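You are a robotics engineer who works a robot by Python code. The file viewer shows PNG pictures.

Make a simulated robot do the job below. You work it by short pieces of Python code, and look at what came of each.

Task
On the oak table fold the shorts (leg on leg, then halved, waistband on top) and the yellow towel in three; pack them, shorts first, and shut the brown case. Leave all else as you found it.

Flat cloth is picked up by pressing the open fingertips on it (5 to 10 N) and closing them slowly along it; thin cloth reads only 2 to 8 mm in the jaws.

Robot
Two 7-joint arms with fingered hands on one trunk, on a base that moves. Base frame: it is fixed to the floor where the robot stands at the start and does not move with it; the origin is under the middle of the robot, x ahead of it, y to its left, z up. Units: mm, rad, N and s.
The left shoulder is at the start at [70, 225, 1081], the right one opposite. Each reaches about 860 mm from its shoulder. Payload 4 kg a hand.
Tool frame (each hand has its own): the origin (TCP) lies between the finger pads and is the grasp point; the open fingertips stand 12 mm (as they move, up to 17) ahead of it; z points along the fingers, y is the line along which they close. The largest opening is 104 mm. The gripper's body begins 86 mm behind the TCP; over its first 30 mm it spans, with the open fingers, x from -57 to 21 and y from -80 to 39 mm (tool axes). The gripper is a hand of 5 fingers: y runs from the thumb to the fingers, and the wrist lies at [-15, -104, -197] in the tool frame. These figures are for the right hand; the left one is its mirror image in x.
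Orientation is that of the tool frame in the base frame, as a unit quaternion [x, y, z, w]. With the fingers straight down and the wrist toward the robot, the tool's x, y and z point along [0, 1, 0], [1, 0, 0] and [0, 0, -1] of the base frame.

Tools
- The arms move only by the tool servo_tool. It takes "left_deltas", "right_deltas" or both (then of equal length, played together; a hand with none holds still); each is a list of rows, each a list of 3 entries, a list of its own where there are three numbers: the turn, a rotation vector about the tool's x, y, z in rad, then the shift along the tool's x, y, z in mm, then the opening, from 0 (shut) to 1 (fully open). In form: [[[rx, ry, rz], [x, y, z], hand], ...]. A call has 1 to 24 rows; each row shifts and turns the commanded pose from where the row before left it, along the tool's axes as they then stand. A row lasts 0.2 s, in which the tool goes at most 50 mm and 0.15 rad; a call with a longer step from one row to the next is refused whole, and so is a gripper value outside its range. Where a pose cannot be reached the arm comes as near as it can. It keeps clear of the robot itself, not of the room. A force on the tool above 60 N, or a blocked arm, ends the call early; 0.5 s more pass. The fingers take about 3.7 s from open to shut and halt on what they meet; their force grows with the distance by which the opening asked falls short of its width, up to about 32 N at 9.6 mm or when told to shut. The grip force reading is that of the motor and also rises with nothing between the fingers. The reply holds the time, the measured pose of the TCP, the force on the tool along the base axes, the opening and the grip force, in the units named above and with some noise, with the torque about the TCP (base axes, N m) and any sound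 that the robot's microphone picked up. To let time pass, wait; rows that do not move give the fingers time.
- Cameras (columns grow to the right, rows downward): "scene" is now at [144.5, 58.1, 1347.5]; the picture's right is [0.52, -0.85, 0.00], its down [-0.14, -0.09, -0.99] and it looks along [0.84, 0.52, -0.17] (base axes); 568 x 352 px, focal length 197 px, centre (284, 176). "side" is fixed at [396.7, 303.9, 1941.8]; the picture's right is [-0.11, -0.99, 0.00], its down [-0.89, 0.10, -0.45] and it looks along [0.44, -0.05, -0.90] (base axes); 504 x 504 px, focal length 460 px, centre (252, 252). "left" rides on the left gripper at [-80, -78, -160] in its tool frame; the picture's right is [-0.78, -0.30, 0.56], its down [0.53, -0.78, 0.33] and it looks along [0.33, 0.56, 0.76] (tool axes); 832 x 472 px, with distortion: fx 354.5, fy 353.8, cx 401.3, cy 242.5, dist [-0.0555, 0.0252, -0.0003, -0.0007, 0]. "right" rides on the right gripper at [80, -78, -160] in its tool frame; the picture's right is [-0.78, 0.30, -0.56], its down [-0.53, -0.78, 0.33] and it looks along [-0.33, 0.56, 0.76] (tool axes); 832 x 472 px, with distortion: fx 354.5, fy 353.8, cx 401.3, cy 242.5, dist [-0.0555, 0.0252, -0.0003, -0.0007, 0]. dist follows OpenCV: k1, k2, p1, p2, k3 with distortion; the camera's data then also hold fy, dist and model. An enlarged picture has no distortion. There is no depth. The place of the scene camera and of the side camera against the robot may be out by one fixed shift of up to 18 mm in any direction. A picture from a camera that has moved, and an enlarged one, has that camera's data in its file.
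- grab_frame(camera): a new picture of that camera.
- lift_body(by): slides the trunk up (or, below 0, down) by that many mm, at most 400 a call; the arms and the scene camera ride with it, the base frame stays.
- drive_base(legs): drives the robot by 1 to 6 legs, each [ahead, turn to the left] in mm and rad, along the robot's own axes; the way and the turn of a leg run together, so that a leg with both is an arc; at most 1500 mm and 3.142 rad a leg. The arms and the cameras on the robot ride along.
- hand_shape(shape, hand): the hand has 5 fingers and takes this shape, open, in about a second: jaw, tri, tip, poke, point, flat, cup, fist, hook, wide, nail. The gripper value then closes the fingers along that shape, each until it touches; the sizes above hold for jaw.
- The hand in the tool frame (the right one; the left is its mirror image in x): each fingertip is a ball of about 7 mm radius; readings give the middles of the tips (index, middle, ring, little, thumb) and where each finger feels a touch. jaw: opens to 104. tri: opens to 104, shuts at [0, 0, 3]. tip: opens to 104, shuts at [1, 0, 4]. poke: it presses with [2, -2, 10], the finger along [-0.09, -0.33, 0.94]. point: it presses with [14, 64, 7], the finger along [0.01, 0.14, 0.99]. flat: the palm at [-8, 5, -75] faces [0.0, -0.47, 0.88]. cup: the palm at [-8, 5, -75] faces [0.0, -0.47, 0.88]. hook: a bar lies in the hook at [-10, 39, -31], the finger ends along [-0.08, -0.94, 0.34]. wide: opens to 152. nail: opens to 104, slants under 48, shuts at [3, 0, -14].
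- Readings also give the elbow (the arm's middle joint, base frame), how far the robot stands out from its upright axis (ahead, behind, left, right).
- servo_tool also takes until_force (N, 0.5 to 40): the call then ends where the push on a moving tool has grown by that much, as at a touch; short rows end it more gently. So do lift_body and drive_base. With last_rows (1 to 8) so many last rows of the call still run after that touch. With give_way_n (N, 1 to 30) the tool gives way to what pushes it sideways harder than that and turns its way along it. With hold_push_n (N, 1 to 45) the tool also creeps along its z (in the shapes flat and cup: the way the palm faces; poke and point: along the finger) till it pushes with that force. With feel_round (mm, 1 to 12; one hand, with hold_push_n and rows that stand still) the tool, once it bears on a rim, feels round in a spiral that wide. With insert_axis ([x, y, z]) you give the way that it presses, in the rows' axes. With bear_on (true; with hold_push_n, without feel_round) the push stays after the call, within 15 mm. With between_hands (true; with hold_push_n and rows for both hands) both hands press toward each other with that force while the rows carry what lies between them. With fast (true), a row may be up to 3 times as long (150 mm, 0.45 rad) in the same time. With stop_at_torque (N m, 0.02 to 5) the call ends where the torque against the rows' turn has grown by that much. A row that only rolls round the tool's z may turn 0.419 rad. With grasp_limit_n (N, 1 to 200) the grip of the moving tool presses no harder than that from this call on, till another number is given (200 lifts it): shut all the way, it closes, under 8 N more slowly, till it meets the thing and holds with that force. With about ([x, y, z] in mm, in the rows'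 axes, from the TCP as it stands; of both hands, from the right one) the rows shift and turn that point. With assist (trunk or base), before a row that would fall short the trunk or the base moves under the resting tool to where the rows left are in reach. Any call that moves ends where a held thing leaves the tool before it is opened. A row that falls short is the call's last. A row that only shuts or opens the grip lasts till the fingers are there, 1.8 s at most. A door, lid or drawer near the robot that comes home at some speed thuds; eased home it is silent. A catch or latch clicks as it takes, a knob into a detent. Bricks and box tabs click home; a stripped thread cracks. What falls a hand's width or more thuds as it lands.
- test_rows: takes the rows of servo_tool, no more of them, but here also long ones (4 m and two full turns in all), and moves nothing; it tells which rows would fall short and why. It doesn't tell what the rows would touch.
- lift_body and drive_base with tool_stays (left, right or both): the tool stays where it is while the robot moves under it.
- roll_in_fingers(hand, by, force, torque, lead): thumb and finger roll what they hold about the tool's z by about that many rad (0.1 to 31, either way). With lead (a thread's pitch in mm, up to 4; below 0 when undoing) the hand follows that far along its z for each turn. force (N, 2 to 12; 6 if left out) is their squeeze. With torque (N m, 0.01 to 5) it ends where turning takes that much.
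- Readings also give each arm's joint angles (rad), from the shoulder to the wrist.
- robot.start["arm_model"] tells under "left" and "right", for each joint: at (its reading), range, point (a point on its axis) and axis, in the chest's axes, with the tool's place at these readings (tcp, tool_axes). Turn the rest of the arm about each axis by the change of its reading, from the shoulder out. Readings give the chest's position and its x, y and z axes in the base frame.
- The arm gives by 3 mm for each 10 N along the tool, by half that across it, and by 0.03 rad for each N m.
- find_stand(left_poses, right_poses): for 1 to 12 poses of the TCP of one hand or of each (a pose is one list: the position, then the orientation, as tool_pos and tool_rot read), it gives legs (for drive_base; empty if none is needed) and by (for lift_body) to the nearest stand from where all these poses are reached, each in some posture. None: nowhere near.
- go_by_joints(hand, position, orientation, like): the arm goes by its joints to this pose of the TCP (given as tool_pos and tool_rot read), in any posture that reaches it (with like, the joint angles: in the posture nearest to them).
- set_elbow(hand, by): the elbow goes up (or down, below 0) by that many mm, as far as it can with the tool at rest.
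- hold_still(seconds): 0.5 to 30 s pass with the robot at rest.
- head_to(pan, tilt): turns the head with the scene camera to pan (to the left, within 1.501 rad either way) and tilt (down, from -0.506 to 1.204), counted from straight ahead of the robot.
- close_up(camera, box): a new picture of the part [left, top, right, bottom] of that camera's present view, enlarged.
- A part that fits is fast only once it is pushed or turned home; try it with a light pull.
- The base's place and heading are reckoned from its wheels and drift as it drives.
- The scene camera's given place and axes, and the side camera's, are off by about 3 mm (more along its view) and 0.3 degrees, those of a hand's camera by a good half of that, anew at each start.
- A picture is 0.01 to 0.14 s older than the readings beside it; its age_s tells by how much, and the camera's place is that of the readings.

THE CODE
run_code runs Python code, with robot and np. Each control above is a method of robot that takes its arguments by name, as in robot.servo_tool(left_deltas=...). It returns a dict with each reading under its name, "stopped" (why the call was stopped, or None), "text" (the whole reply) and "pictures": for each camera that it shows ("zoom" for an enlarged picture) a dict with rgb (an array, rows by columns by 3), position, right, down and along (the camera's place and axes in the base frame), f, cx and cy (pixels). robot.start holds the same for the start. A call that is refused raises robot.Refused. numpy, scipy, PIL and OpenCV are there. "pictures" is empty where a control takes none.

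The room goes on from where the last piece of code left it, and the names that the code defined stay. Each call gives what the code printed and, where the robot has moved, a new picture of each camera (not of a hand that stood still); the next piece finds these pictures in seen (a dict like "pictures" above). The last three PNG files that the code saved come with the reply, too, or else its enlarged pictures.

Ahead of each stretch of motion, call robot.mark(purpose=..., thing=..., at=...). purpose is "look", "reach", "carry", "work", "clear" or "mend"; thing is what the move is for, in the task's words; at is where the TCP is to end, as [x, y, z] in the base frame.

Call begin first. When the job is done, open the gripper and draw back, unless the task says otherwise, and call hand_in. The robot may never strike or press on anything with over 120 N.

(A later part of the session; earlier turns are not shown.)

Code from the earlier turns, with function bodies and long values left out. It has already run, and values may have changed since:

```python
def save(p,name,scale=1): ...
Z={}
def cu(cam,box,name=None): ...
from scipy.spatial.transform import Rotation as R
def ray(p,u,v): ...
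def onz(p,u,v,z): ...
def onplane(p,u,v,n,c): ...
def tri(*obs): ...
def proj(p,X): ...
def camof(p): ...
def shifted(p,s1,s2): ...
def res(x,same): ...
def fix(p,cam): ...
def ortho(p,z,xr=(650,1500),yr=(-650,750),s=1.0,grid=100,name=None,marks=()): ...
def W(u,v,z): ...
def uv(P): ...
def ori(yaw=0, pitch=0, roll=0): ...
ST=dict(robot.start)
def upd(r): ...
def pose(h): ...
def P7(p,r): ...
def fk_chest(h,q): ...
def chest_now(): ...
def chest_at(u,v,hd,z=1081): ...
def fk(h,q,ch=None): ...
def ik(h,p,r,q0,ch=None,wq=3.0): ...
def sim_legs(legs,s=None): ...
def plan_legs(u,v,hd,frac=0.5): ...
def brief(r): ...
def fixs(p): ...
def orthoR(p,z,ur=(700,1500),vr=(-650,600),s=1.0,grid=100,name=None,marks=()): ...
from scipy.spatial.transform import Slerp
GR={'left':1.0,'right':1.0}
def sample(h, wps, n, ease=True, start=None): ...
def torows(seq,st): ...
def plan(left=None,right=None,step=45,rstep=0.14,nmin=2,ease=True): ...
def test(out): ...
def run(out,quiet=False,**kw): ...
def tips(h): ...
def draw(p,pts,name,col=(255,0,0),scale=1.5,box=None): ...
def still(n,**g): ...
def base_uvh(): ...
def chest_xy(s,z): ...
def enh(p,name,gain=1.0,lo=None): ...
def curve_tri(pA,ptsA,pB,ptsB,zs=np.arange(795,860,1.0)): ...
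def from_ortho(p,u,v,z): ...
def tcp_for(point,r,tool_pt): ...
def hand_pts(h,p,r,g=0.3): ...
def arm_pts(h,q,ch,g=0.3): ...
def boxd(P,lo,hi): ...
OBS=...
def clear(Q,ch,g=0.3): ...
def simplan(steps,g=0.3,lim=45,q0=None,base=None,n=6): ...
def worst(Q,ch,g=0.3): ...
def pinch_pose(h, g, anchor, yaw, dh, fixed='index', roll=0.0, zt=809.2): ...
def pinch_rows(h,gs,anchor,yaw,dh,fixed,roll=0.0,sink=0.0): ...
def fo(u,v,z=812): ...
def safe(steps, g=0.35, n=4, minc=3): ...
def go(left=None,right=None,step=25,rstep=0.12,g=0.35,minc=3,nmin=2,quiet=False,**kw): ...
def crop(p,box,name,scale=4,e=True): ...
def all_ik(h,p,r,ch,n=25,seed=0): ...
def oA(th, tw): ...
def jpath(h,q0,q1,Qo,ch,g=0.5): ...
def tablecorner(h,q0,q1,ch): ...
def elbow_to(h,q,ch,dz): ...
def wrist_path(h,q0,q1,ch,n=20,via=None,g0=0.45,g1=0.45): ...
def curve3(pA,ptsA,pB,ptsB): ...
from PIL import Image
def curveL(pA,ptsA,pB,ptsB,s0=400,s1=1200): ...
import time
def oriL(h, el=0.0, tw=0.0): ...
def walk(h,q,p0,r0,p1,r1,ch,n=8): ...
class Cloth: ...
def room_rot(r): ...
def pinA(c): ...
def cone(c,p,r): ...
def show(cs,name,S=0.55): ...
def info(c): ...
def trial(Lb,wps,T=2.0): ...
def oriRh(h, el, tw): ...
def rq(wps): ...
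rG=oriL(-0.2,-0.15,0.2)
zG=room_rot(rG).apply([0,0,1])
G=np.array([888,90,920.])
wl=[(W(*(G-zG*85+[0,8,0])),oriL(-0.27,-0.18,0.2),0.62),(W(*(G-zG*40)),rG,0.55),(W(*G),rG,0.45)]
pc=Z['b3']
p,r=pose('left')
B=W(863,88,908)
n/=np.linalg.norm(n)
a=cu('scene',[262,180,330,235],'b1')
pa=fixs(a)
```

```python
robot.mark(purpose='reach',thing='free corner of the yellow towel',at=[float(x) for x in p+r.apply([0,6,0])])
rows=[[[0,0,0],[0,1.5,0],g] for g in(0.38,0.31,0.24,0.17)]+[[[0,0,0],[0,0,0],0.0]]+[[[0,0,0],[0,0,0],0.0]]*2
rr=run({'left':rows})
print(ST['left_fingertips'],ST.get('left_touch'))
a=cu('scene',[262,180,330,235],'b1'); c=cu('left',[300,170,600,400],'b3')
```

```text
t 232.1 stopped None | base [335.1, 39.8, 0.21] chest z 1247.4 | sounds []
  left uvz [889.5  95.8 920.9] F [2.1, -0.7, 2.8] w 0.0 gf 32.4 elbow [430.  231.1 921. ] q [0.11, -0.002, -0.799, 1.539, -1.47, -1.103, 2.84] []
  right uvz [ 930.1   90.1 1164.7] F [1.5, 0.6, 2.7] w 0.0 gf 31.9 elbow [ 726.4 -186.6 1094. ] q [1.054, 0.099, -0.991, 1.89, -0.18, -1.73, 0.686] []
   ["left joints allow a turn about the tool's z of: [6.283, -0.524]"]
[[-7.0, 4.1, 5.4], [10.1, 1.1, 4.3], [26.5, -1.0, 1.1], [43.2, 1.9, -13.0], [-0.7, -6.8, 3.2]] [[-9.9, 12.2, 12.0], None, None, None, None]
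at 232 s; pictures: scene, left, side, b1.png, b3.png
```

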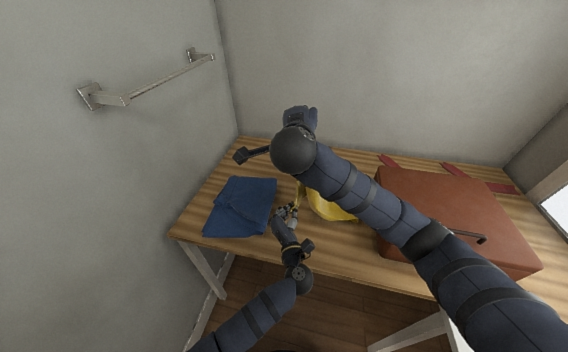

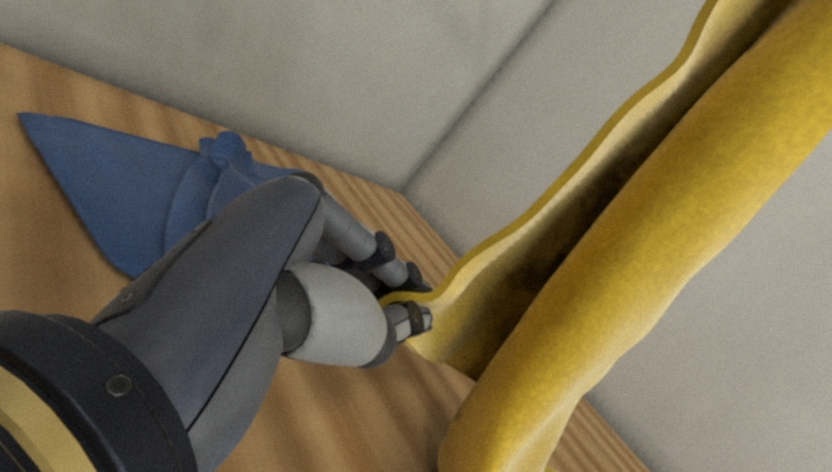

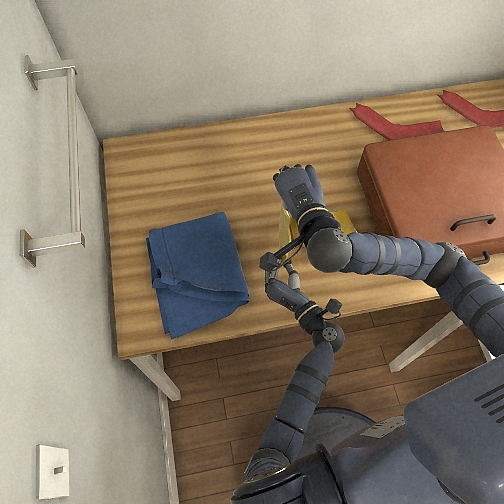

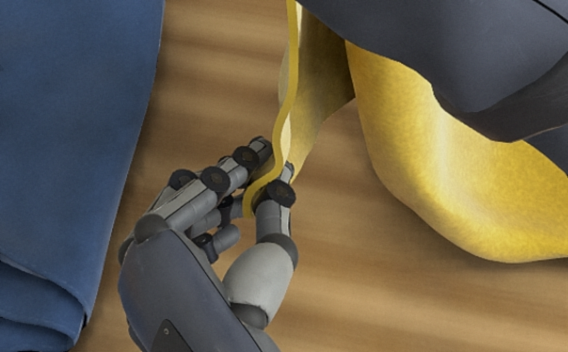

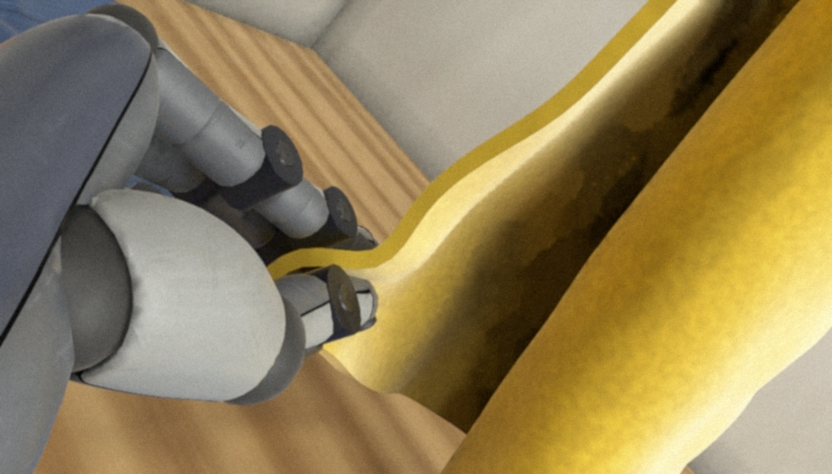

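```python
ch=chest_now(); qR=np.array(ST['right_joint angles']); qL=np.array(ST['left_joint angles'])
pR0,rR0=pose('right'); pL0,rL0=pose('left')
VC=15.; HW=121.
def pair(u,z,pit,rr=0.3,rl=-0.2,hw=None,vc=None,g=0):
    hw=hw or HW; vc=VC if vc is None else vc
    return (W(u,vc+hw,z),ori(0,pit,rl),g),(W(u,vc-hw,z),ori(0,pit,rr),g)
def spread(uE=850,zE=1330,pit=0.55,n=6):
    a,b=uv(pL0),uv(pR0); M0=(a+b)/2; d0=(a-b); D0=np.linalg.norm(d0); d0/=D0
    Lf,Rf=pair(uE,zE,pit,0.45,-0.3); M1=np.array([uE,VC,zE]); d1=np.array([0,1.,0]); om=np.arccos(d0@d1)
    sL=Slerp([0,1],R.concatenate([rL0,Lf[1]])); sR=Slerp([0,1],R.concatenate([rR0,Rf[1]])); wl=[];wr=[]
    for t in np.linspace(0,1,n+1)[1:]:
        s=min(1,t*1.15); d=(np.sin((1-s)*om)*d0+np.sin(s*om)*d1)/np.sin(om); D=D0+(2*HW-D0)*t-14*np.sin(np.pi*t)
        M=M0+(M1-M0)*t+np.array([25*np.sin(np.pi*t),0,0]); wl.append((W(*(M+d*D/2)),sL(s),0)); wr.append((W(*(M-d*D/2)),sR(s),0))
    return wl,wr
wl,wr=spread()
for a,b in zip(wl,wr): print(uv(a[0]).round(0),uv(b[0]).round(0))
def seq(*pp): return {'left':[p[0] for p in pp],'right':[p[1] for p in pp]}
steps=[('servo',{'left':wl,'right':wr}),
 ('servo',seq(pair(810,1275,0.45,0.45,-0.3))),
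 ('servo',seq(pair(1000,1100,0.3),pair(1150,970,0.3,0.25))),
 ('servo',seq(pair(1080,880,0.5,0.25),pair(995,822,0.6,0.25))),
 ('servo',seq(pair(895,818,0.6,0.25))),
 ('servo',seq(pair(720,870,0.9,0.1,-0.1),pair(737,797,1.1,0,0))),
 ('servo',seq(pair(875,950,0.5,0,0),pair(1015,825,-0.2,0,0)))]
_=simplan(steps,g=0.05,lim=60)
```

```text
[894. 118. 979.] [ 931.   42. 1203.]
[ 896.  134. 1045.] [ 927.   -0. 1232.]
[ 893.  145. 1117.] [ 916.  -37. 1256.]
[ 885.  149. 1194.] [ 898.  -67. 1275.]
[ 871.  146. 1275.] [ 874.  -90. 1290.]
[ 850.  136. 1330.] [ 850. -106. 1330.]
servo base [ 337.3   10.2 1247.4] 0.122 near: {}
    left tcp [ 850.  136. 1330.] elb [ 657.  414. 1199.] wr [ 665.  209. 1432.] err 0.0 q [ 1.35  0.46 -0.6   2.14  0.75 -1.69  1.  ]
    right tcp [ 850. -106. 1330.] elb [ 732. -281. 1126.] wr [ 672. -205. 1421.] err 0.0 q [ 1.11  0.35 -0.07  2.31  0.64 -2.    0.77]
servo base [ 337.3   10.2 1247.4] 0.122 near: {}
    left tcp [ 810.  136. 1275.] elb [ 644.  424. 1171.] wr [ 636.  209. 1395.] err 0.0 q [ 1.25  0.5  -0.6   2.3   0.79 -1.78  1.1 ]
    right tcp [ 810. -106. 1275.] elb [ 706. -330. 1106.] wr [ 642. -205. 1384.] err 0.0 q [ 1.    0.5  -0.11  2.47  0.8  -2.01  1.  ]
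servo base [ 337.3   10.2 1247.4] 0.122 near: {}
    left tcp [1150.  136.  970.] elb [ 692.  260. 1142.] wr [ 994.  190. 1121.] err 0.2 q [ 1.21 -0.01 -0.88  0.5   0.68 -0.59  0.38]
    right tcp [1150. -106.  970.] elb [ 703. -261. 1064.] wr [ 995. -169. 1118.] err 0.0 q [ 0.9   0.3  -0.45  1.03  0.44 -0.83  0.42]
servo base [ 337.3   10.2 1247.4] 0.122 near: {'r:case': -13, 'l:table': 20, 'r:table': 20}
    left tcp [995. 136. 822.] elb [512. 299. 950.] wr [801. 190. 920.] err 0.1 q [ 0.39  0.16 -0.59  1.28 -0.3  -0.35  0.85]
    right tcp [ 995. -106.  822.] elb [ 508. -267.  931.] wr [ 803. -169.  918.] err 0.0 q [ 0.15  0.23 -0.24  1.5  -0.11 -0.35  0.6 ]
servo base [ 337.3   10.2 1247.4] 0.122 near: {'r:case': 8, 'l:table': 16, 'r:table': 16}
    left tcp [895. 136. 818.] elb [417. 315. 927.] wr [701. 190. 916.] err 0.0 q [ 0.09  0.24 -0.55  1.64 -0.39 -0.43  0.85]
    right tcp [ 895. -106.  818.] elb [ 409. -269.  924.] wr [ 703. -169.  914.] err 0.0 q [-0.16  0.2  -0.18  1.8  -0.2  -0.36  0.59]
servo base [ 337.3   10.2 1247.4] 0.122 near: {'r:case': 21, 'l:table': 29, 'r:table': 29, 'arms': 34}
    left tcp [737. 136. 797.] elb [265. 100. 972.] wr [514. 151. 793.] err 0.0 q [-0.51 -0.4   0.1   1.56 -0.68  0.76  0.28]
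    right tcp [ 737. -106.  797.] elb [268. -99. 982.] wr [ 514. -121.  793.] err 0.0 q [-0.58 -0.4   0.19  1.63 -0.42  0.77  0.13]
servo base [ 337.3   10.2 1247.4] 0.122 near: {'r:case': 37, 'l:table': 33, 'r:table': 33, 'arms': 33}
    left tcp [1015.  136.  825.] elb [ 645.  197. 1056.] wr [ 952.  151. 1039.] err 0.1 q [ 0.87 -0.23 -0.15  0.69 -0.1  -1.14  0.16]
    right tcp [1015. -106.  825.] elb [ 644. -140. 1001.] wr [ 952. -121. 1039.] err 0.0 q [ 0.66 -0.13  0.14  1.11 -0.21 -1.31  0.05]
at 232 s; pictures: none, as the robot has not moved
```

```python
HW=120.
wl,wr=spread(uE=845,zE=1310,pit=0.55,n=6)
o=plan(left=wl,right=wr,step=22,rstep=0.11); n=len(o['left'])
sa=sample('left',wl,n)[0]; sb=sample('right',wr,n)[0]; print(n,[int(np.linalg.norm(a[0]-b[0])) for a,b in zip(sa,sb)])
robot.mark(purpose='carry',thing='yellow towel',at=[float(x) for x in wl[-1][0]])
r=go(left=wl,right=wr,step=22,rstep=0.11,g=0.05)
```

```text
25 [246, 243, 239, 235, 232, 230, 227, 226, 225, 225, 225, 227, 228, 229, 230, 232, 233, 235, 236, 237, 239, 241, 241, 240, 239]
servo base [ 337.3   10.2 1247.4] 0.122 near: {}
    left tcp [ 845.  135. 1310.] elb [ 650.  422. 1187.] wr [ 660.  208. 1412.] err 0.0 q [ 1.31  0.49 -0.62  2.2   0.73 -1.67  1.03]
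    right tcp [ 845. -105. 1310.] elb [ 721. -288. 1107.] wr [ 666. -204. 1401.] err 0.0 q [ 1.04  0.37 -0.07  2.37  0.64 -1.98  0.78]
t 238.6 stopped None | base [335.1, 39.8, 0.21] chest z 1247.1 | sounds []
  left uvz [ 846.9  135.3 1310. ] F [0.3, 1.2, 2.0] w 0.0 gf 32.0 elbow [ 649.4  419.6 1187. ] q [1.312, 0.487, -0.621, 2.187, 0.73, -1.674, 1.026] []
  right uvz [ 844.3 -105.  1309.8] F [1.1, -0.4, 2.4] w 0.0 gf 32.1 elbow [ 710.4 -345.8 1129. ] q [1.07, 0.562, -0.182, 2.37, 0.761, -1.854, 0.96] []
   ["left joints allow a turn about the tool's z of: [4.014, -2.618]", "right joints allow a turn about the tool's z of: [1.745, -4.189]"]
at 239 s; pictures: scene, right, left, side
```

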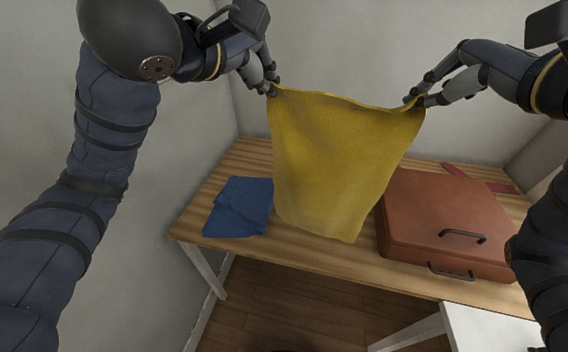

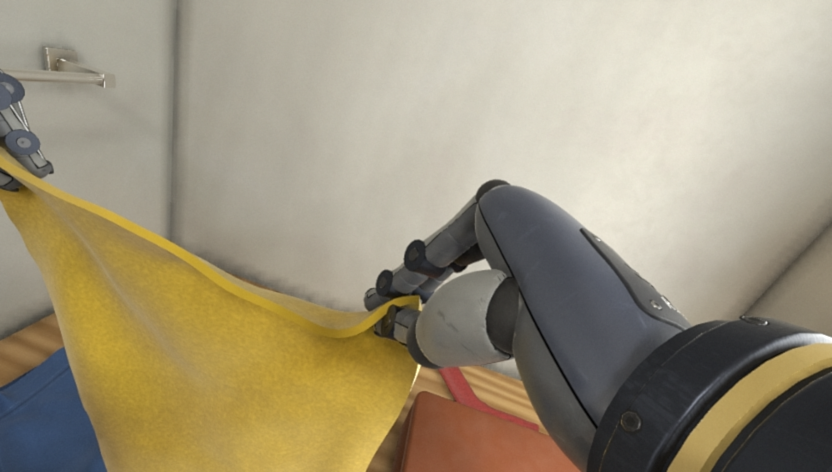

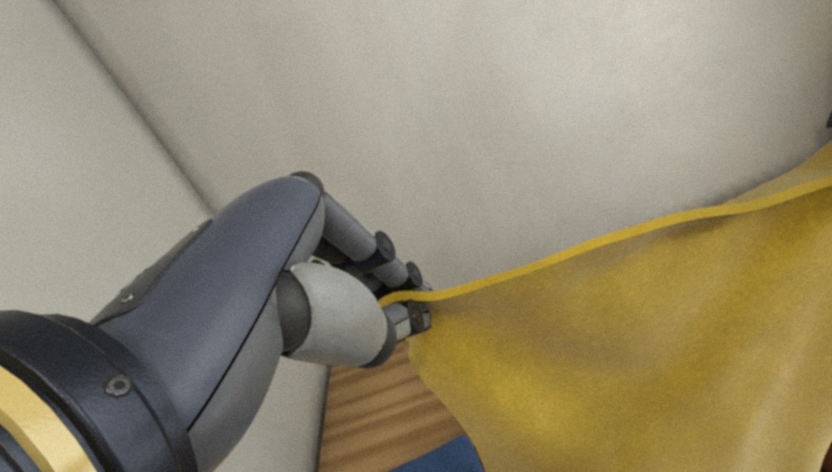

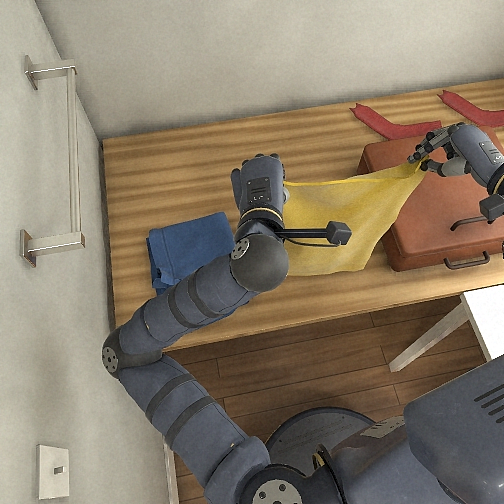

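```python
time.sleep(2.5)
a=cu('scene',[255,170,395,255],'b1')
b=cu('side',[250,150,430,300],'b2')
c=cu('scene',[250,60,440,135],'b3')
```

```text
at 241 s; pictures: b1.png, b2.png, b3.png
```

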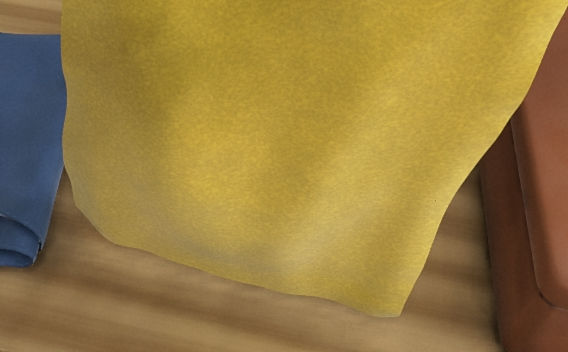

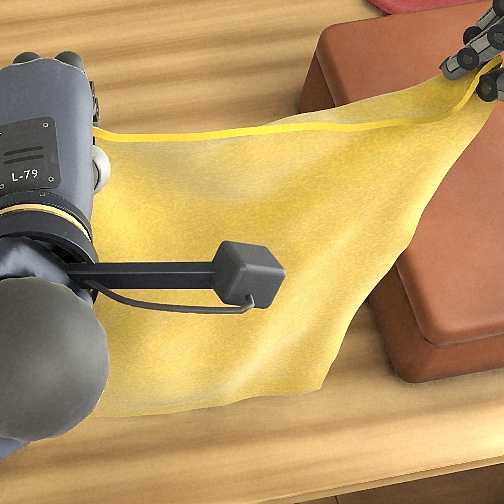

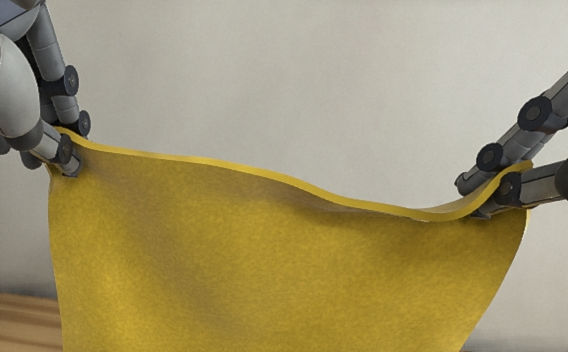

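```python
pa=fixs(Z['b1']); pb=fix(Z['b2'],'side'); pc=fixs(Z['b3'])
X,e=tri((pa,399,317),(pb,319,390)); print('D',uv(X),e)
for r in curveL(pa,[(360,312),(310,295),(260,287),(200,267),(150,252)],pb,[(319,390),(270,397),(230,398),(200,408),(130,416),(90,417)],500,1000): print('bottom',r)
for px in[(77,205),(112,243),(150,252)]: print(px,[uv(onz(pa,*px,z)).round(0) for z in(800,815,830)])
for r in curveL(pc,[(150,155),(220,164),(290,180),(340,201),(400,213),(440,215),(480,195),(510,170)],pb,[(95,135),(170,137),(260,131),(330,124),(420,121),(455,110),(475,80),(500,60)],250,600): print('top',r)
X,e=tri((pc,532,163),(pb,501,60)); print('A',uv(X),e)
```

```text
D [ 841.9 -119.5  827.1] [2.6, 2.6]
bottom ([843.0, -91.8, 823.5], 0.0)
bottom ([843.0, -49.8, 834.0], 0.0)
bottom ([845.8, -9.8, 825.9], 0.0)
bottom ([838.0, 41.3, 851.3], 0.0)
bottom ([842.8, 83.8, 850.7], 0.0)
(77, 205) [array([907., 165., 800.]), array([898., 162., 815.]), array([888., 159., 830.])]
(112, 243) [array([875., 124., 800.]), array([866., 122., 815.]), array([857., 120., 830.])]
(150, 252) [array([873.,  88., 800.]), array([864.,  87., 815.]), array([855.,  86., 830.])]
top ([821.8, 78.9, 1320.0], 0.3)
top ([816.7, 39.9, 1320.1], 0.5)
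top ([817.7, 2.0, 1314.5], 0.2)
top ([821.7, -26.8, 1303.9], 0.4)
top ([818.4, -58.0, 1301.8], 0.4)
top ([818.5, -77.7, 1302.6], 0.1)
top ([827.1, -95.6, 1311.5], 0.2)
top ([831.0, -105.6, 1323.9], 0.1)
A [ 833.5 -114.  1327. ] [1.0, 1.0]
at 241 s; pictures: none, as the robot has not moved
```

```python
def flat2(Lb,u,z,mu=0.5):
    c=Cloth(Wd=285,Ln=497,Lb=Lb,rc=10); c.mu=mu
    c.x=np.stack([u+0*c.m[:,0],VC-142.5+c.m[:,0],z+18-c.m[:,1]],1); c.v=0*c.x
    iR=np.where(np.linalg.norm(c.m-[20,15],axis=1)<18)[0]; iL=np.where(np.linalg.norm(c.m-[265,15],axis=1)<18)[0]; idx=np.r_[iR,iL]
    return c,idx
def run2(c,idx,path,speed=110):
    for a,b in zip(path[:-1],path[1:]):
        a=np.array(a,float); b=np.array(b,float)
        def pins(t):
            u,z,p=a+(b-a)*t; s=c.m[idx,1]-18
            return idx,np.stack([u+s*np.sin(p),VC-142.5+c.m[idx,0],z-s*np.cos(p)],1)
        c.step(max(0.4,np.linalg.norm((b-a)[:2])/speed),pins,damp=3)
    c.step(0.5,lambda t:pins(1),damp=3)
def prof(cs,name):
    import cv2
    im=np.full((250*len(cs),1100,3),255,np.uint8)
    for k,c in enumerate(cs):
        for row,col in((c.I[c.nu//2],(200,0,0)),(c.I[1],(0,0,200))):
            X=c.x[row]; cv2.polylines(im,[np.stack([(X[:,0]-690)*2,250*k+235-(X[:,2]-800)*2],1).round().astype(np.int32)],False,col,2)
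        print('free',c.x[c.I[c.nu//2,-1]].round(0),'far',c.x[:,0].max().round(0),'held',c.x[c.I[c.nu//2,0]].round(0))
    Image.fromarray(im).save(name)
path=[(845,1310,0),(818,1283,0.45),(850,1240,0.35),(990,1110,0.25),(1120,985,0.25),(1120,935,0.35),(1070,875,0.5),(1018,826,0.65)]
cs=[]
for Lb in(18,25):
    c,idx=flat2(Lb,845,1310); run2(c,idx,path); cs.append(c)
prof(cs,'sim.png')
HW=122.; VC=18.
wps=seq(pair(820,1283,0.5,0.45,-0.3),pair(850,1240,0.4,0.45,-0.3),pair(990,1110,0.3,0.4,-0.3),pair(1120,985,0.3,0.3,-0.25),pair(1120,935,0.38,0.2,-0.2),pair(1070,875,0.5,0.1,-0.2),pair(1018,828,0.65,0.05,-0.2))
print(safe([('servo',wps)],g=0.05))
```

```text
free [844.  23. 802.] far 1115.0 held [997.  23. 823.]
free [843.  23. 802.] far 1115.0 held [998.  23. 824.]
servo base [ 337.3   10.2 1247.1] 0.122 near: {'r:case': 21, 'l:table': 24, 'r:table': 25}
    left tcp [1018.  140.  828.] elb [525. 285. 954.] wr [820. 194. 916.] err 0.0 q [ 0.42  0.11 -0.53  1.19 -0.34 -0.25  0.83]
    right tcp [1018. -104.  828.] elb [ 524. -233.  930.] wr [ 816. -129.  921.] err 0.0 q [ 0.2   0.13 -0.25  1.44 -0.6  -0.44  0.85]
True
at 241 s; pictures: sim.png
```

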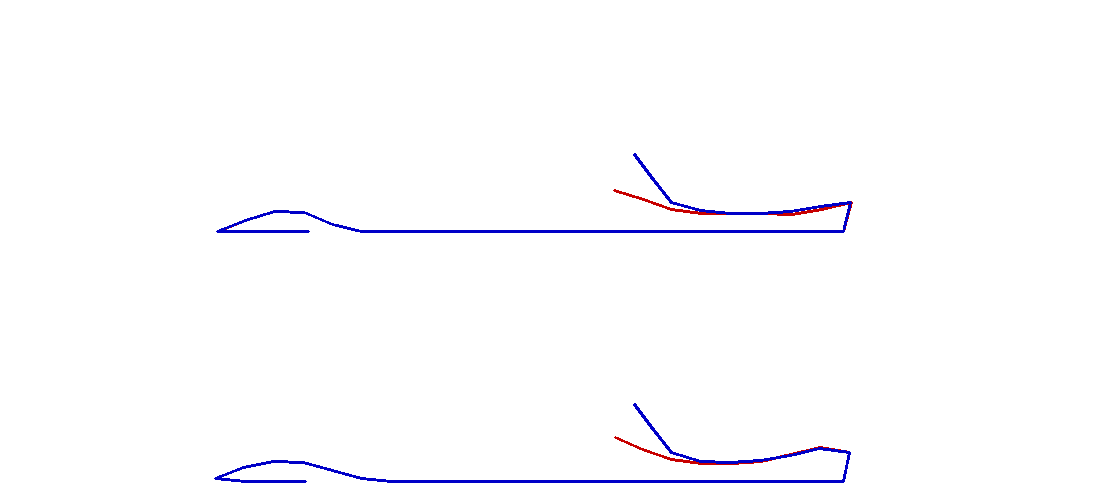

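```python
path=[(845,1310,0),(853,1290,0.45),(888,1250,0.4),(1020,1120,0.3),(1150,990,0.38)]
cs=[]
for Lb in(18,25):
    c,idx=flat2(Lb,845,1310); run2(c,idx,path); print('free',c.x[c.I[c.nu//2,-1]].round(0),c.x[c.I[c.nu//2,-6:],0].round(0))
wps=seq(pair(853,1290,0.52,0.45,-0.3),pair(888,1250,0.45,0.45,-0.3),pair(1020,1120,0.35,0.42,-0.28),pair(1150,990,0.4,0.3,-0.22))
robot.mark(purpose='work',thing='yellow towel',at=[float(x) for x in wps['left'][-1][0]])
r=go(**wps,step=22,g=0.05)
```

```text
free [850.  25. 802.] [925. 910. 895. 880. 865. 850.]
free [851.  26. 802.] [926. 911. 896. 881. 866. 851.]
servo base [ 337.3   10.2 1247.1] 0.122 near: {}
    left tcp [1150.  140.  990.] elb [ 683.  287. 1124.] wr [ 980.  198. 1124.] err 0.1 q [ 1.15  0.07 -0.89  0.7   0.59 -0.56  0.49]
    right tcp [1150. -104.  990.] elb [ 694. -273. 1054.] wr [ 982. -176. 1119.] err 0.0 q [ 0.86  0.33 -0.45  1.12  0.45 -0.76  0.44]
t 245.9 stopped None | base [335.1, 39.8, 0.21] chest z 1247.7 | sounds []
  left uvz [1150.2  139.7  990.6] F [-0.3, 0.6, 1.6] w 0.0 gf 31.7 elbow [ 681.6  284.2 1125. ] q [1.15, 0.066, -0.881, 0.691, 0.595, -0.559, 0.475] []
  right uvz [1151.  -102.8  991.2] F [0.4, 1.3, 3.7] w 0.0 gf 31.8 elbow [ 695.4 -276.2 1057. ] q [0.864, 0.339, -0.466, 1.117, 0.457, -0.749, 0.457] []
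   ["left joints allow a turn about the tool's z of: [0.175, -0.873]", "right joints allow a turn about the tool's z of: [1.571, -1.047]"]
at 246 s; pictures: scene, right, left, side
```

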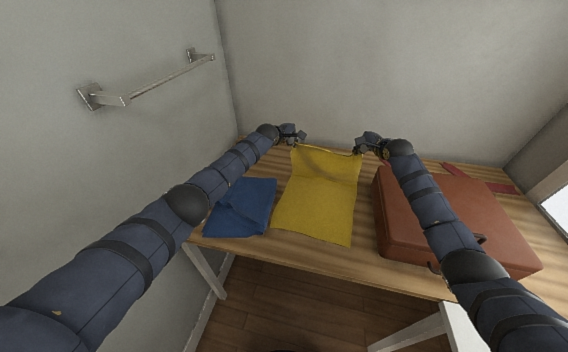

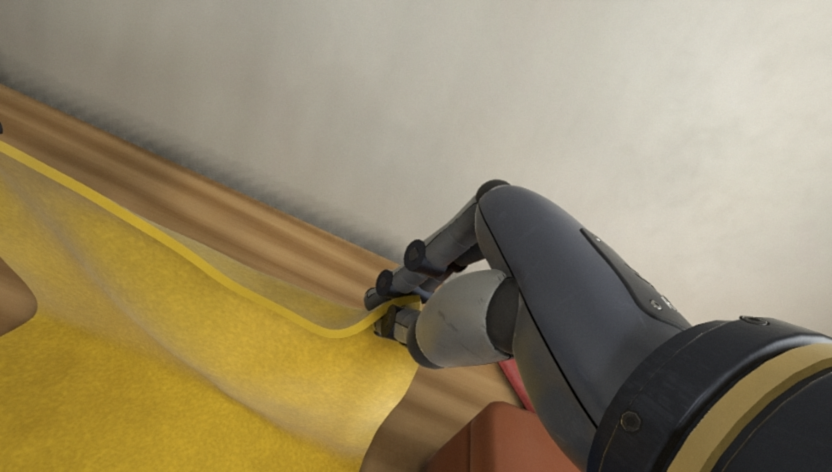

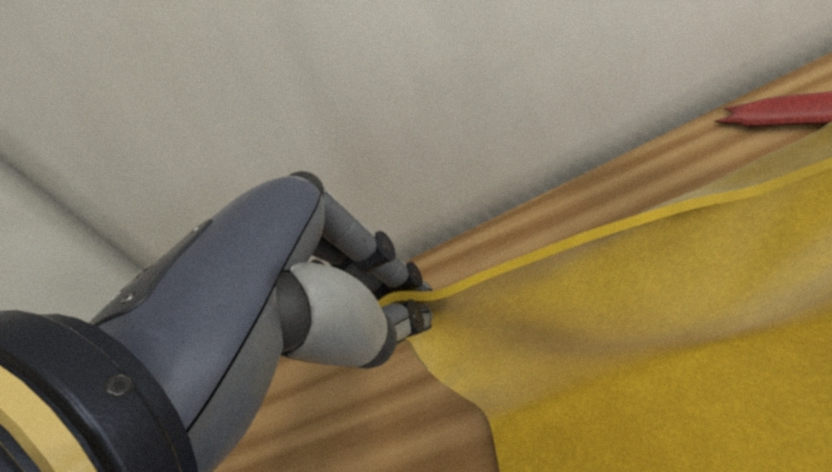

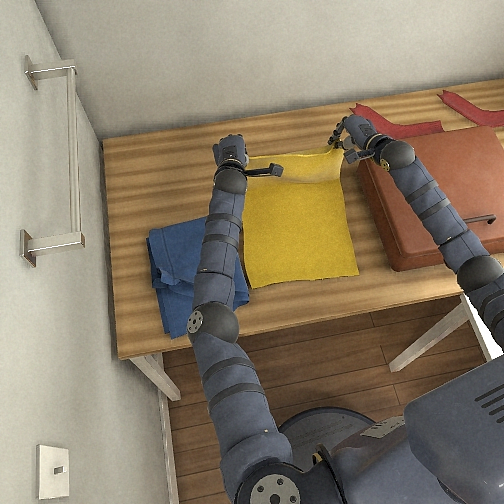

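```python
b=cu('side',[220,130,390,310]); Z['b2']=b
a=cu('scene',[255,130,385,255]); Z['b1']=a
orthoR(fix(b,'side'),804,(780,1260),(-220,260),2.0,50,'o1.png')
orthoR(fixs(a),804,(780,1260),(-220,260),2.0,50,'o2.png')
```

```text
at 246 s; pictures: o1.png, o2.png
```

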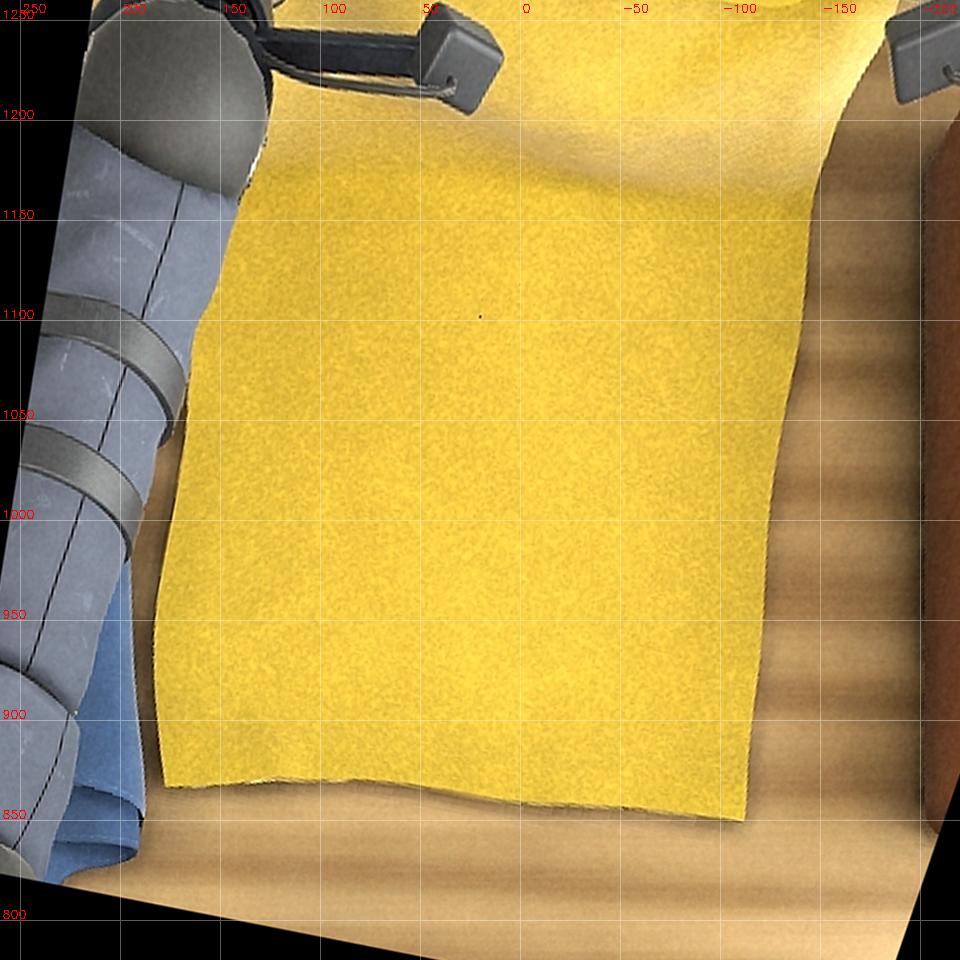

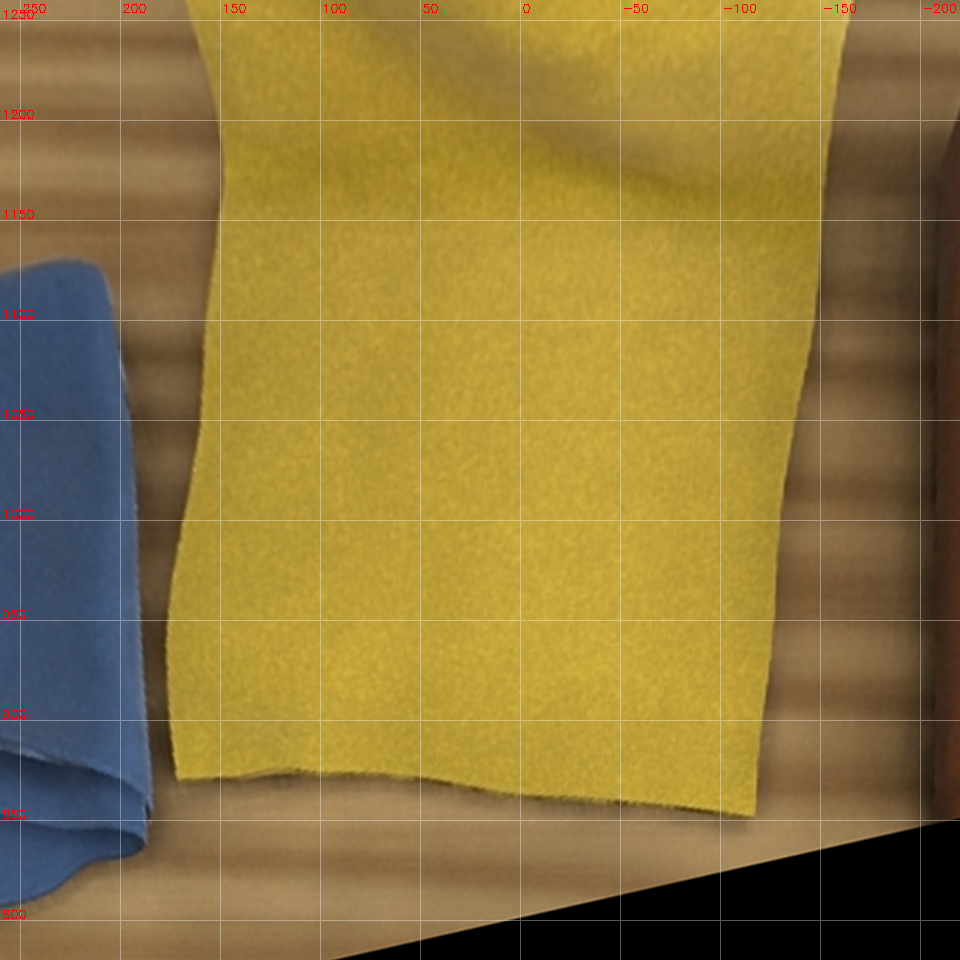

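```python
OBS['shorts']=([800,192,800],[1110,437,840])
TY=-0.1; e1=np.array([np.cos(TY),np.sin(TY),0]); e2=np.array([-np.sin(TY),np.cos(TY),0]); O=np.array([863,30,0.])
def tp(sl,sr,z,pit,rl,rr,wl_=123,wr_=128,g=0,yaw=TY):
    return (W(*(O+e1*sl+e2*wl_+[0,0,z])),ori(yaw,pit,rl),g),(W(*(O+e1*sr-e2*wr_+[0,0,z])),ori(yaw,pit,rr),g)
wps=seq(tp(282,286,940,0.45,-0.18,0.2,130,116,yaw=-0.05),tp(246,245,872,0.58,-0.1,0.08,126,123),tp(215,212,838,0.68,-0.05,0.02),tp(202,199,826,0.7,-0.05,0.0))
for a,b in zip(wps['left'],wps['right']): print(uv(a[0]).round(0),uv(b[0]).round(0))
robot.mark(purpose='work',thing='yellow towel',at=[float(x) for x in wps['left'][-1][0]])
r=go(**wps,step=16,g=0.05)
if r:
    b=cu('side',[220,130,390,310]); Z['b2']=b
    a=cu('scene',[255,130,385,255]); Z['b1']=a
    orthoR(fix(b,'side'),806,(780,1260),(-220,260),2.0,50,'o1.png')
    orthoR(fixs(a),806,(780,1260),(-220,260),2.0,50,'o2.png')
```

```text
[1157.  131.  940.] [1136. -114.  940.]
[1120.  131.  872.] [1094. -117.  872.]
[1089.  131.  838.] [1061. -118.  838.]
[1076.  132.  826.] [1048. -117.  826.]
servo base [ 337.3   10.2 1247.7] 0.122 near: {'r:case': 25, 'l:shorts': 8, 'l:table': 21, 'r:table': 21}
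    left tcp [1076.  132.  826.] elb [576. 225. 982.] wr [874. 178. 909.] err 0.1 q [ 0.57 -0.11 -0.29  0.82 -0.35 -0.05  0.46]
    right tcp [1048. -117.  826.] elb [ 546. -204.  937.] wr [ 841. -111.  910.] err 0.0 q [ 0.28  0.05 -0.21  1.28 -0.98 -0.46  1.14]
t 249.7 stopped None | base [335.2, 39.8, 0.21] chest z 1248.1 | sounds []
  left uvz [1076.   131.5  826. ] F [1.3, -2.7, 3.0] w 0.0 gf 32.1 elbow [576.2 227.2 983. ] q [0.576, -0.093, -0.323, 0.815, -0.59, -0.058, 0.733] []
  right uvz [1048.7 -116.   826.7] F [0.1, 5.2, 3.8] w 0.0 gf 32.2 elbow [ 565.2 -249.6  948. ] q [0.339, 0.208, -0.457, 1.278, -0.948, -0.599, 1.367] []
   ["left joints allow a turn about the tool's z of: [1.222, 0.0]", "right joints allow a turn about the tool's z of: [1.047, -5.76]"]
at 250 s; pictures: scene, right, left, side, o1.png, o2.png
```

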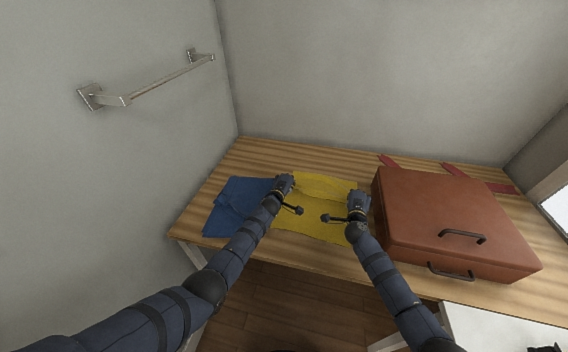

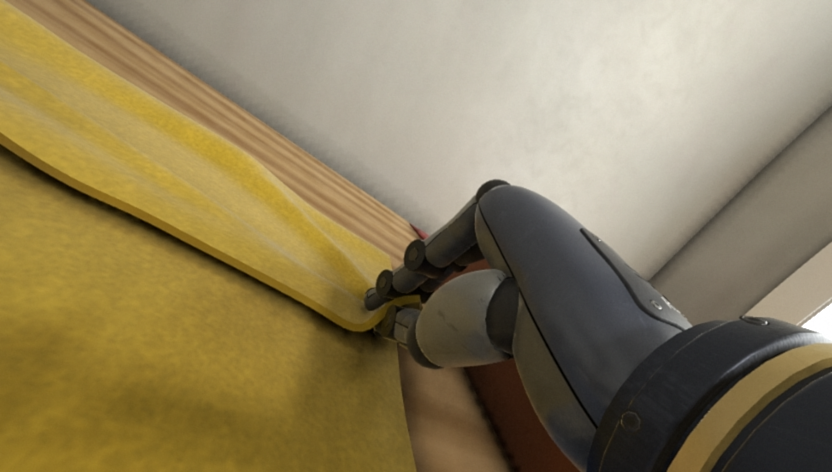

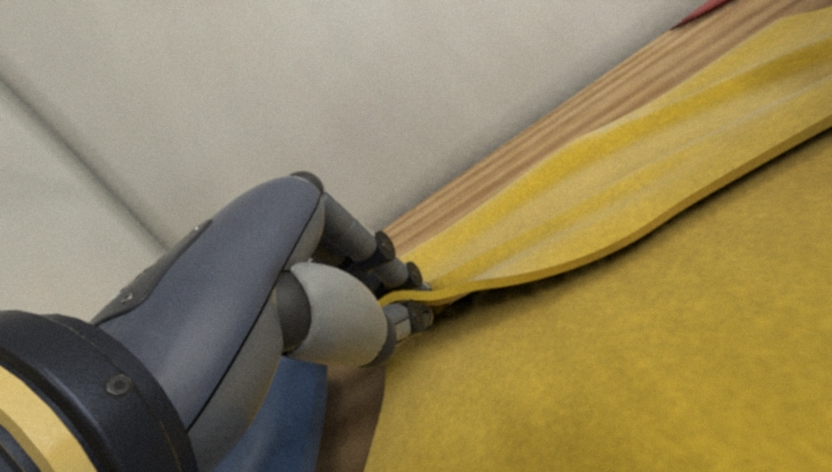

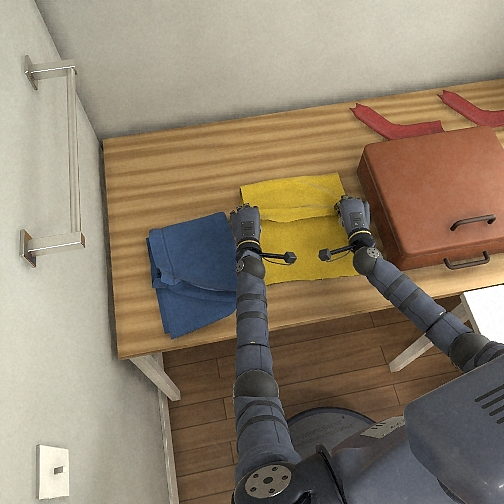

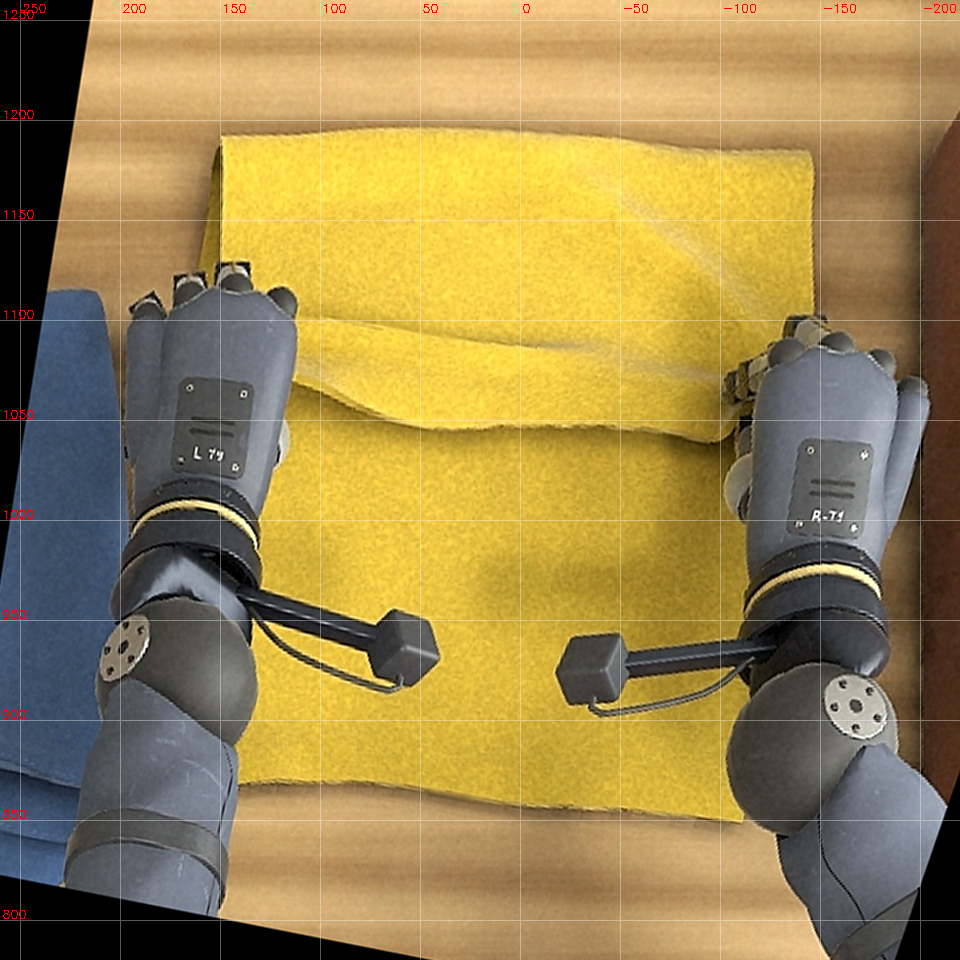

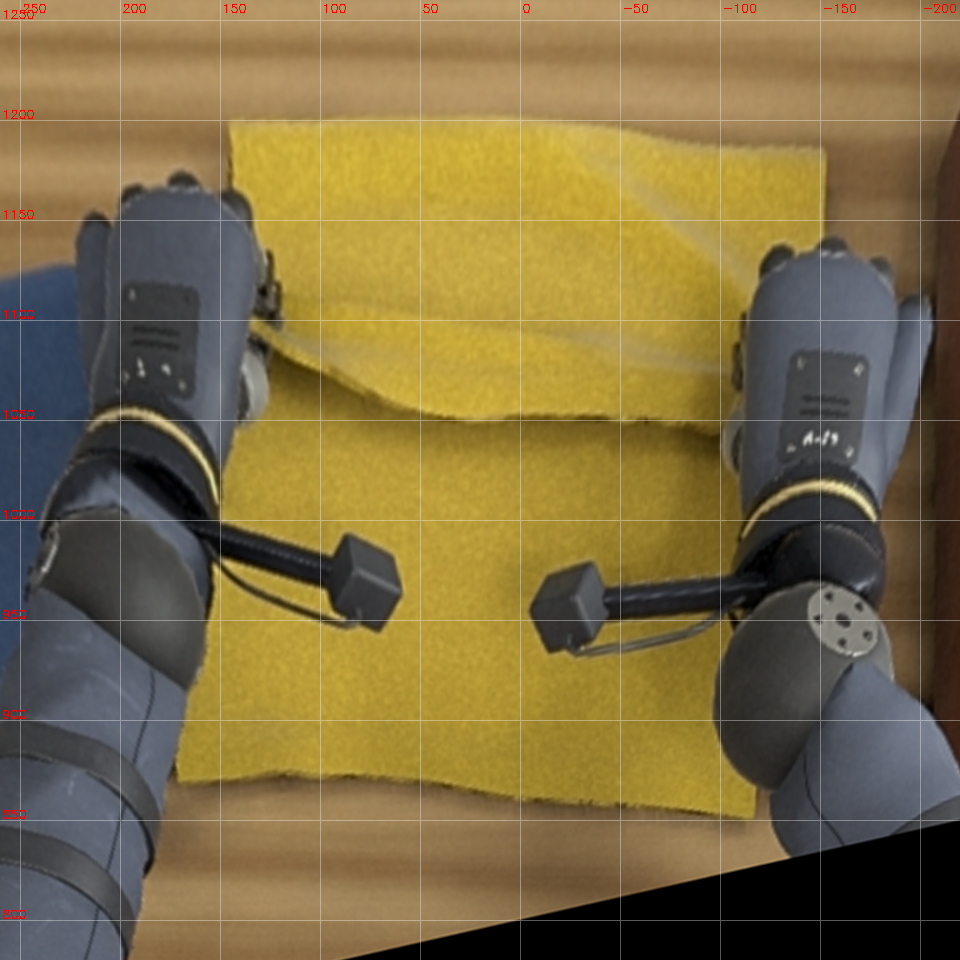

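```python
def chain(h,parts):
    # parts: list of (waypoints, n rows, ease); returns rows from the measured pose
    p,r=pose(h); st=(p,r); g=GR[h]; out=[]
    for w,n,ease in parts:
        s,_=sample(h,w,n,ease,start=(p,r,g)); out+=s; p,r,g=s[-1]
    return torows(out,st)
def check(o):
    for h,rows in o.items(): print(h,len(rows),'max step',round(max(np.linalg.norm(x[1]) for x in rows),1),round(max(np.linalg.norm(x[0]) for x in rows),3))
    import io,contextlib
    buf=io.StringIO()
    with contextlib.redirect_stdout(buf): t=test(o)
    ok='every row is in reach' in t['text']; print(ok if ok else t['text']); return ok
o={}
rel=tp(202,199,827,0.7,-0.05,0.0,121,126,g=0.2)
w1=tp(165,162,830,0.7,-0.05,0,121,126,g=0.26); w2=tp(110,110,838,0.68,-0.05,0,112,115,g=0.28); w3=tp(66,66,834,0.65,-0.05,0,105,105,g=0.28)
for i,h in enumerate(('left','right')): o[h]=chain(h,[([rel[i]],5,False),([w1[i],w2[i],w3[i]],10,True)])
ok=safe([('servo',{'left':[rel[0],w1[0],w2[0],w3[0]],'right':[rel[1],w1[1],w2[1],w3[1]]})],g=0.28,minc=0)
if check(o) and ok:
    robot.mark(purpose='clear',thing='yellow towel',at=[float(x) for x in w3[0][0]])
    r=run(o)
    for h in('left','right'): print(h,[uv(t).round(1) for t in tips(h)])
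    b=cu('side',[220,130,390,310]); Z['b2']=b
    orthoR(fix(b,'side'),806,(780,1260),(-220,260),2.0,50,'o1.png')
```

```text
servo base [ 337.4   10.2 1248.1] 0.122 near: {'r:case': 31, 'l:shorts': 12, 'l:table': 15, 'r:table': 14, 'arms': 10}
    left tcp [939. 128. 834.] elb [453. 289. 929.] wr [741. 173. 927.] err 0.0 q [ 0.19  0.15 -0.53  1.54 -0.43 -0.42  0.72]
    right tcp [918. -81. 834.] elb [ 469. -265.  925.] wr [715. -76. 928.] err 0.0 q [ 0.03  0.23 -0.53  1.73 -0.91 -0.84  1.21]
left 15 max step 17.4 0.012
right 15 max step 17.2 0.011
True
t 253.2 stopped None | base [335.2, 39.8, 0.21] chest z 1247.2 | sounds []
  left uvz [939.4 128.5 833.8] F [2.6, 0.7, 2.6] w 29.4 gf 0.0 elbow [466.9 320.2 939. ] q [0.26, 0.248, -0.674, 1.536, -0.525, -0.469, 0.97] []
  right uvz [918.4 -82.2 833.8] F [1.8, 1.2, -0.4] w 30.1 gf 0.1 elbow [ 469.5 -265.3  924. ] q [0.031, 0.222, -0.524, 1.735, -0.909, -0.846, 1.194] []
   ["left joints allow a turn about the tool's z of: [5.585, -0.524]", "right joints allow a turn about the tool's z of: [0.698, -5.411]"]
left [array([958.4, 120.3, 844.1]), array([959.5, 137.3, 842.6]), array([959.9, 153.1, 845.5]), array([956.5, 171.1, 856.6]), array([923., 130., 819.])]
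right [array([937.4, -75.1, 842.5]), array([935.9, -91.9, 842.8]), array([ 877.1, -101.6,  875.3]), array([ 870.7, -114.5,  879.3]), array([902.3, -80.4, 818.4])]
at 253 s; pictures: scene, right, left, side, o1.png
```

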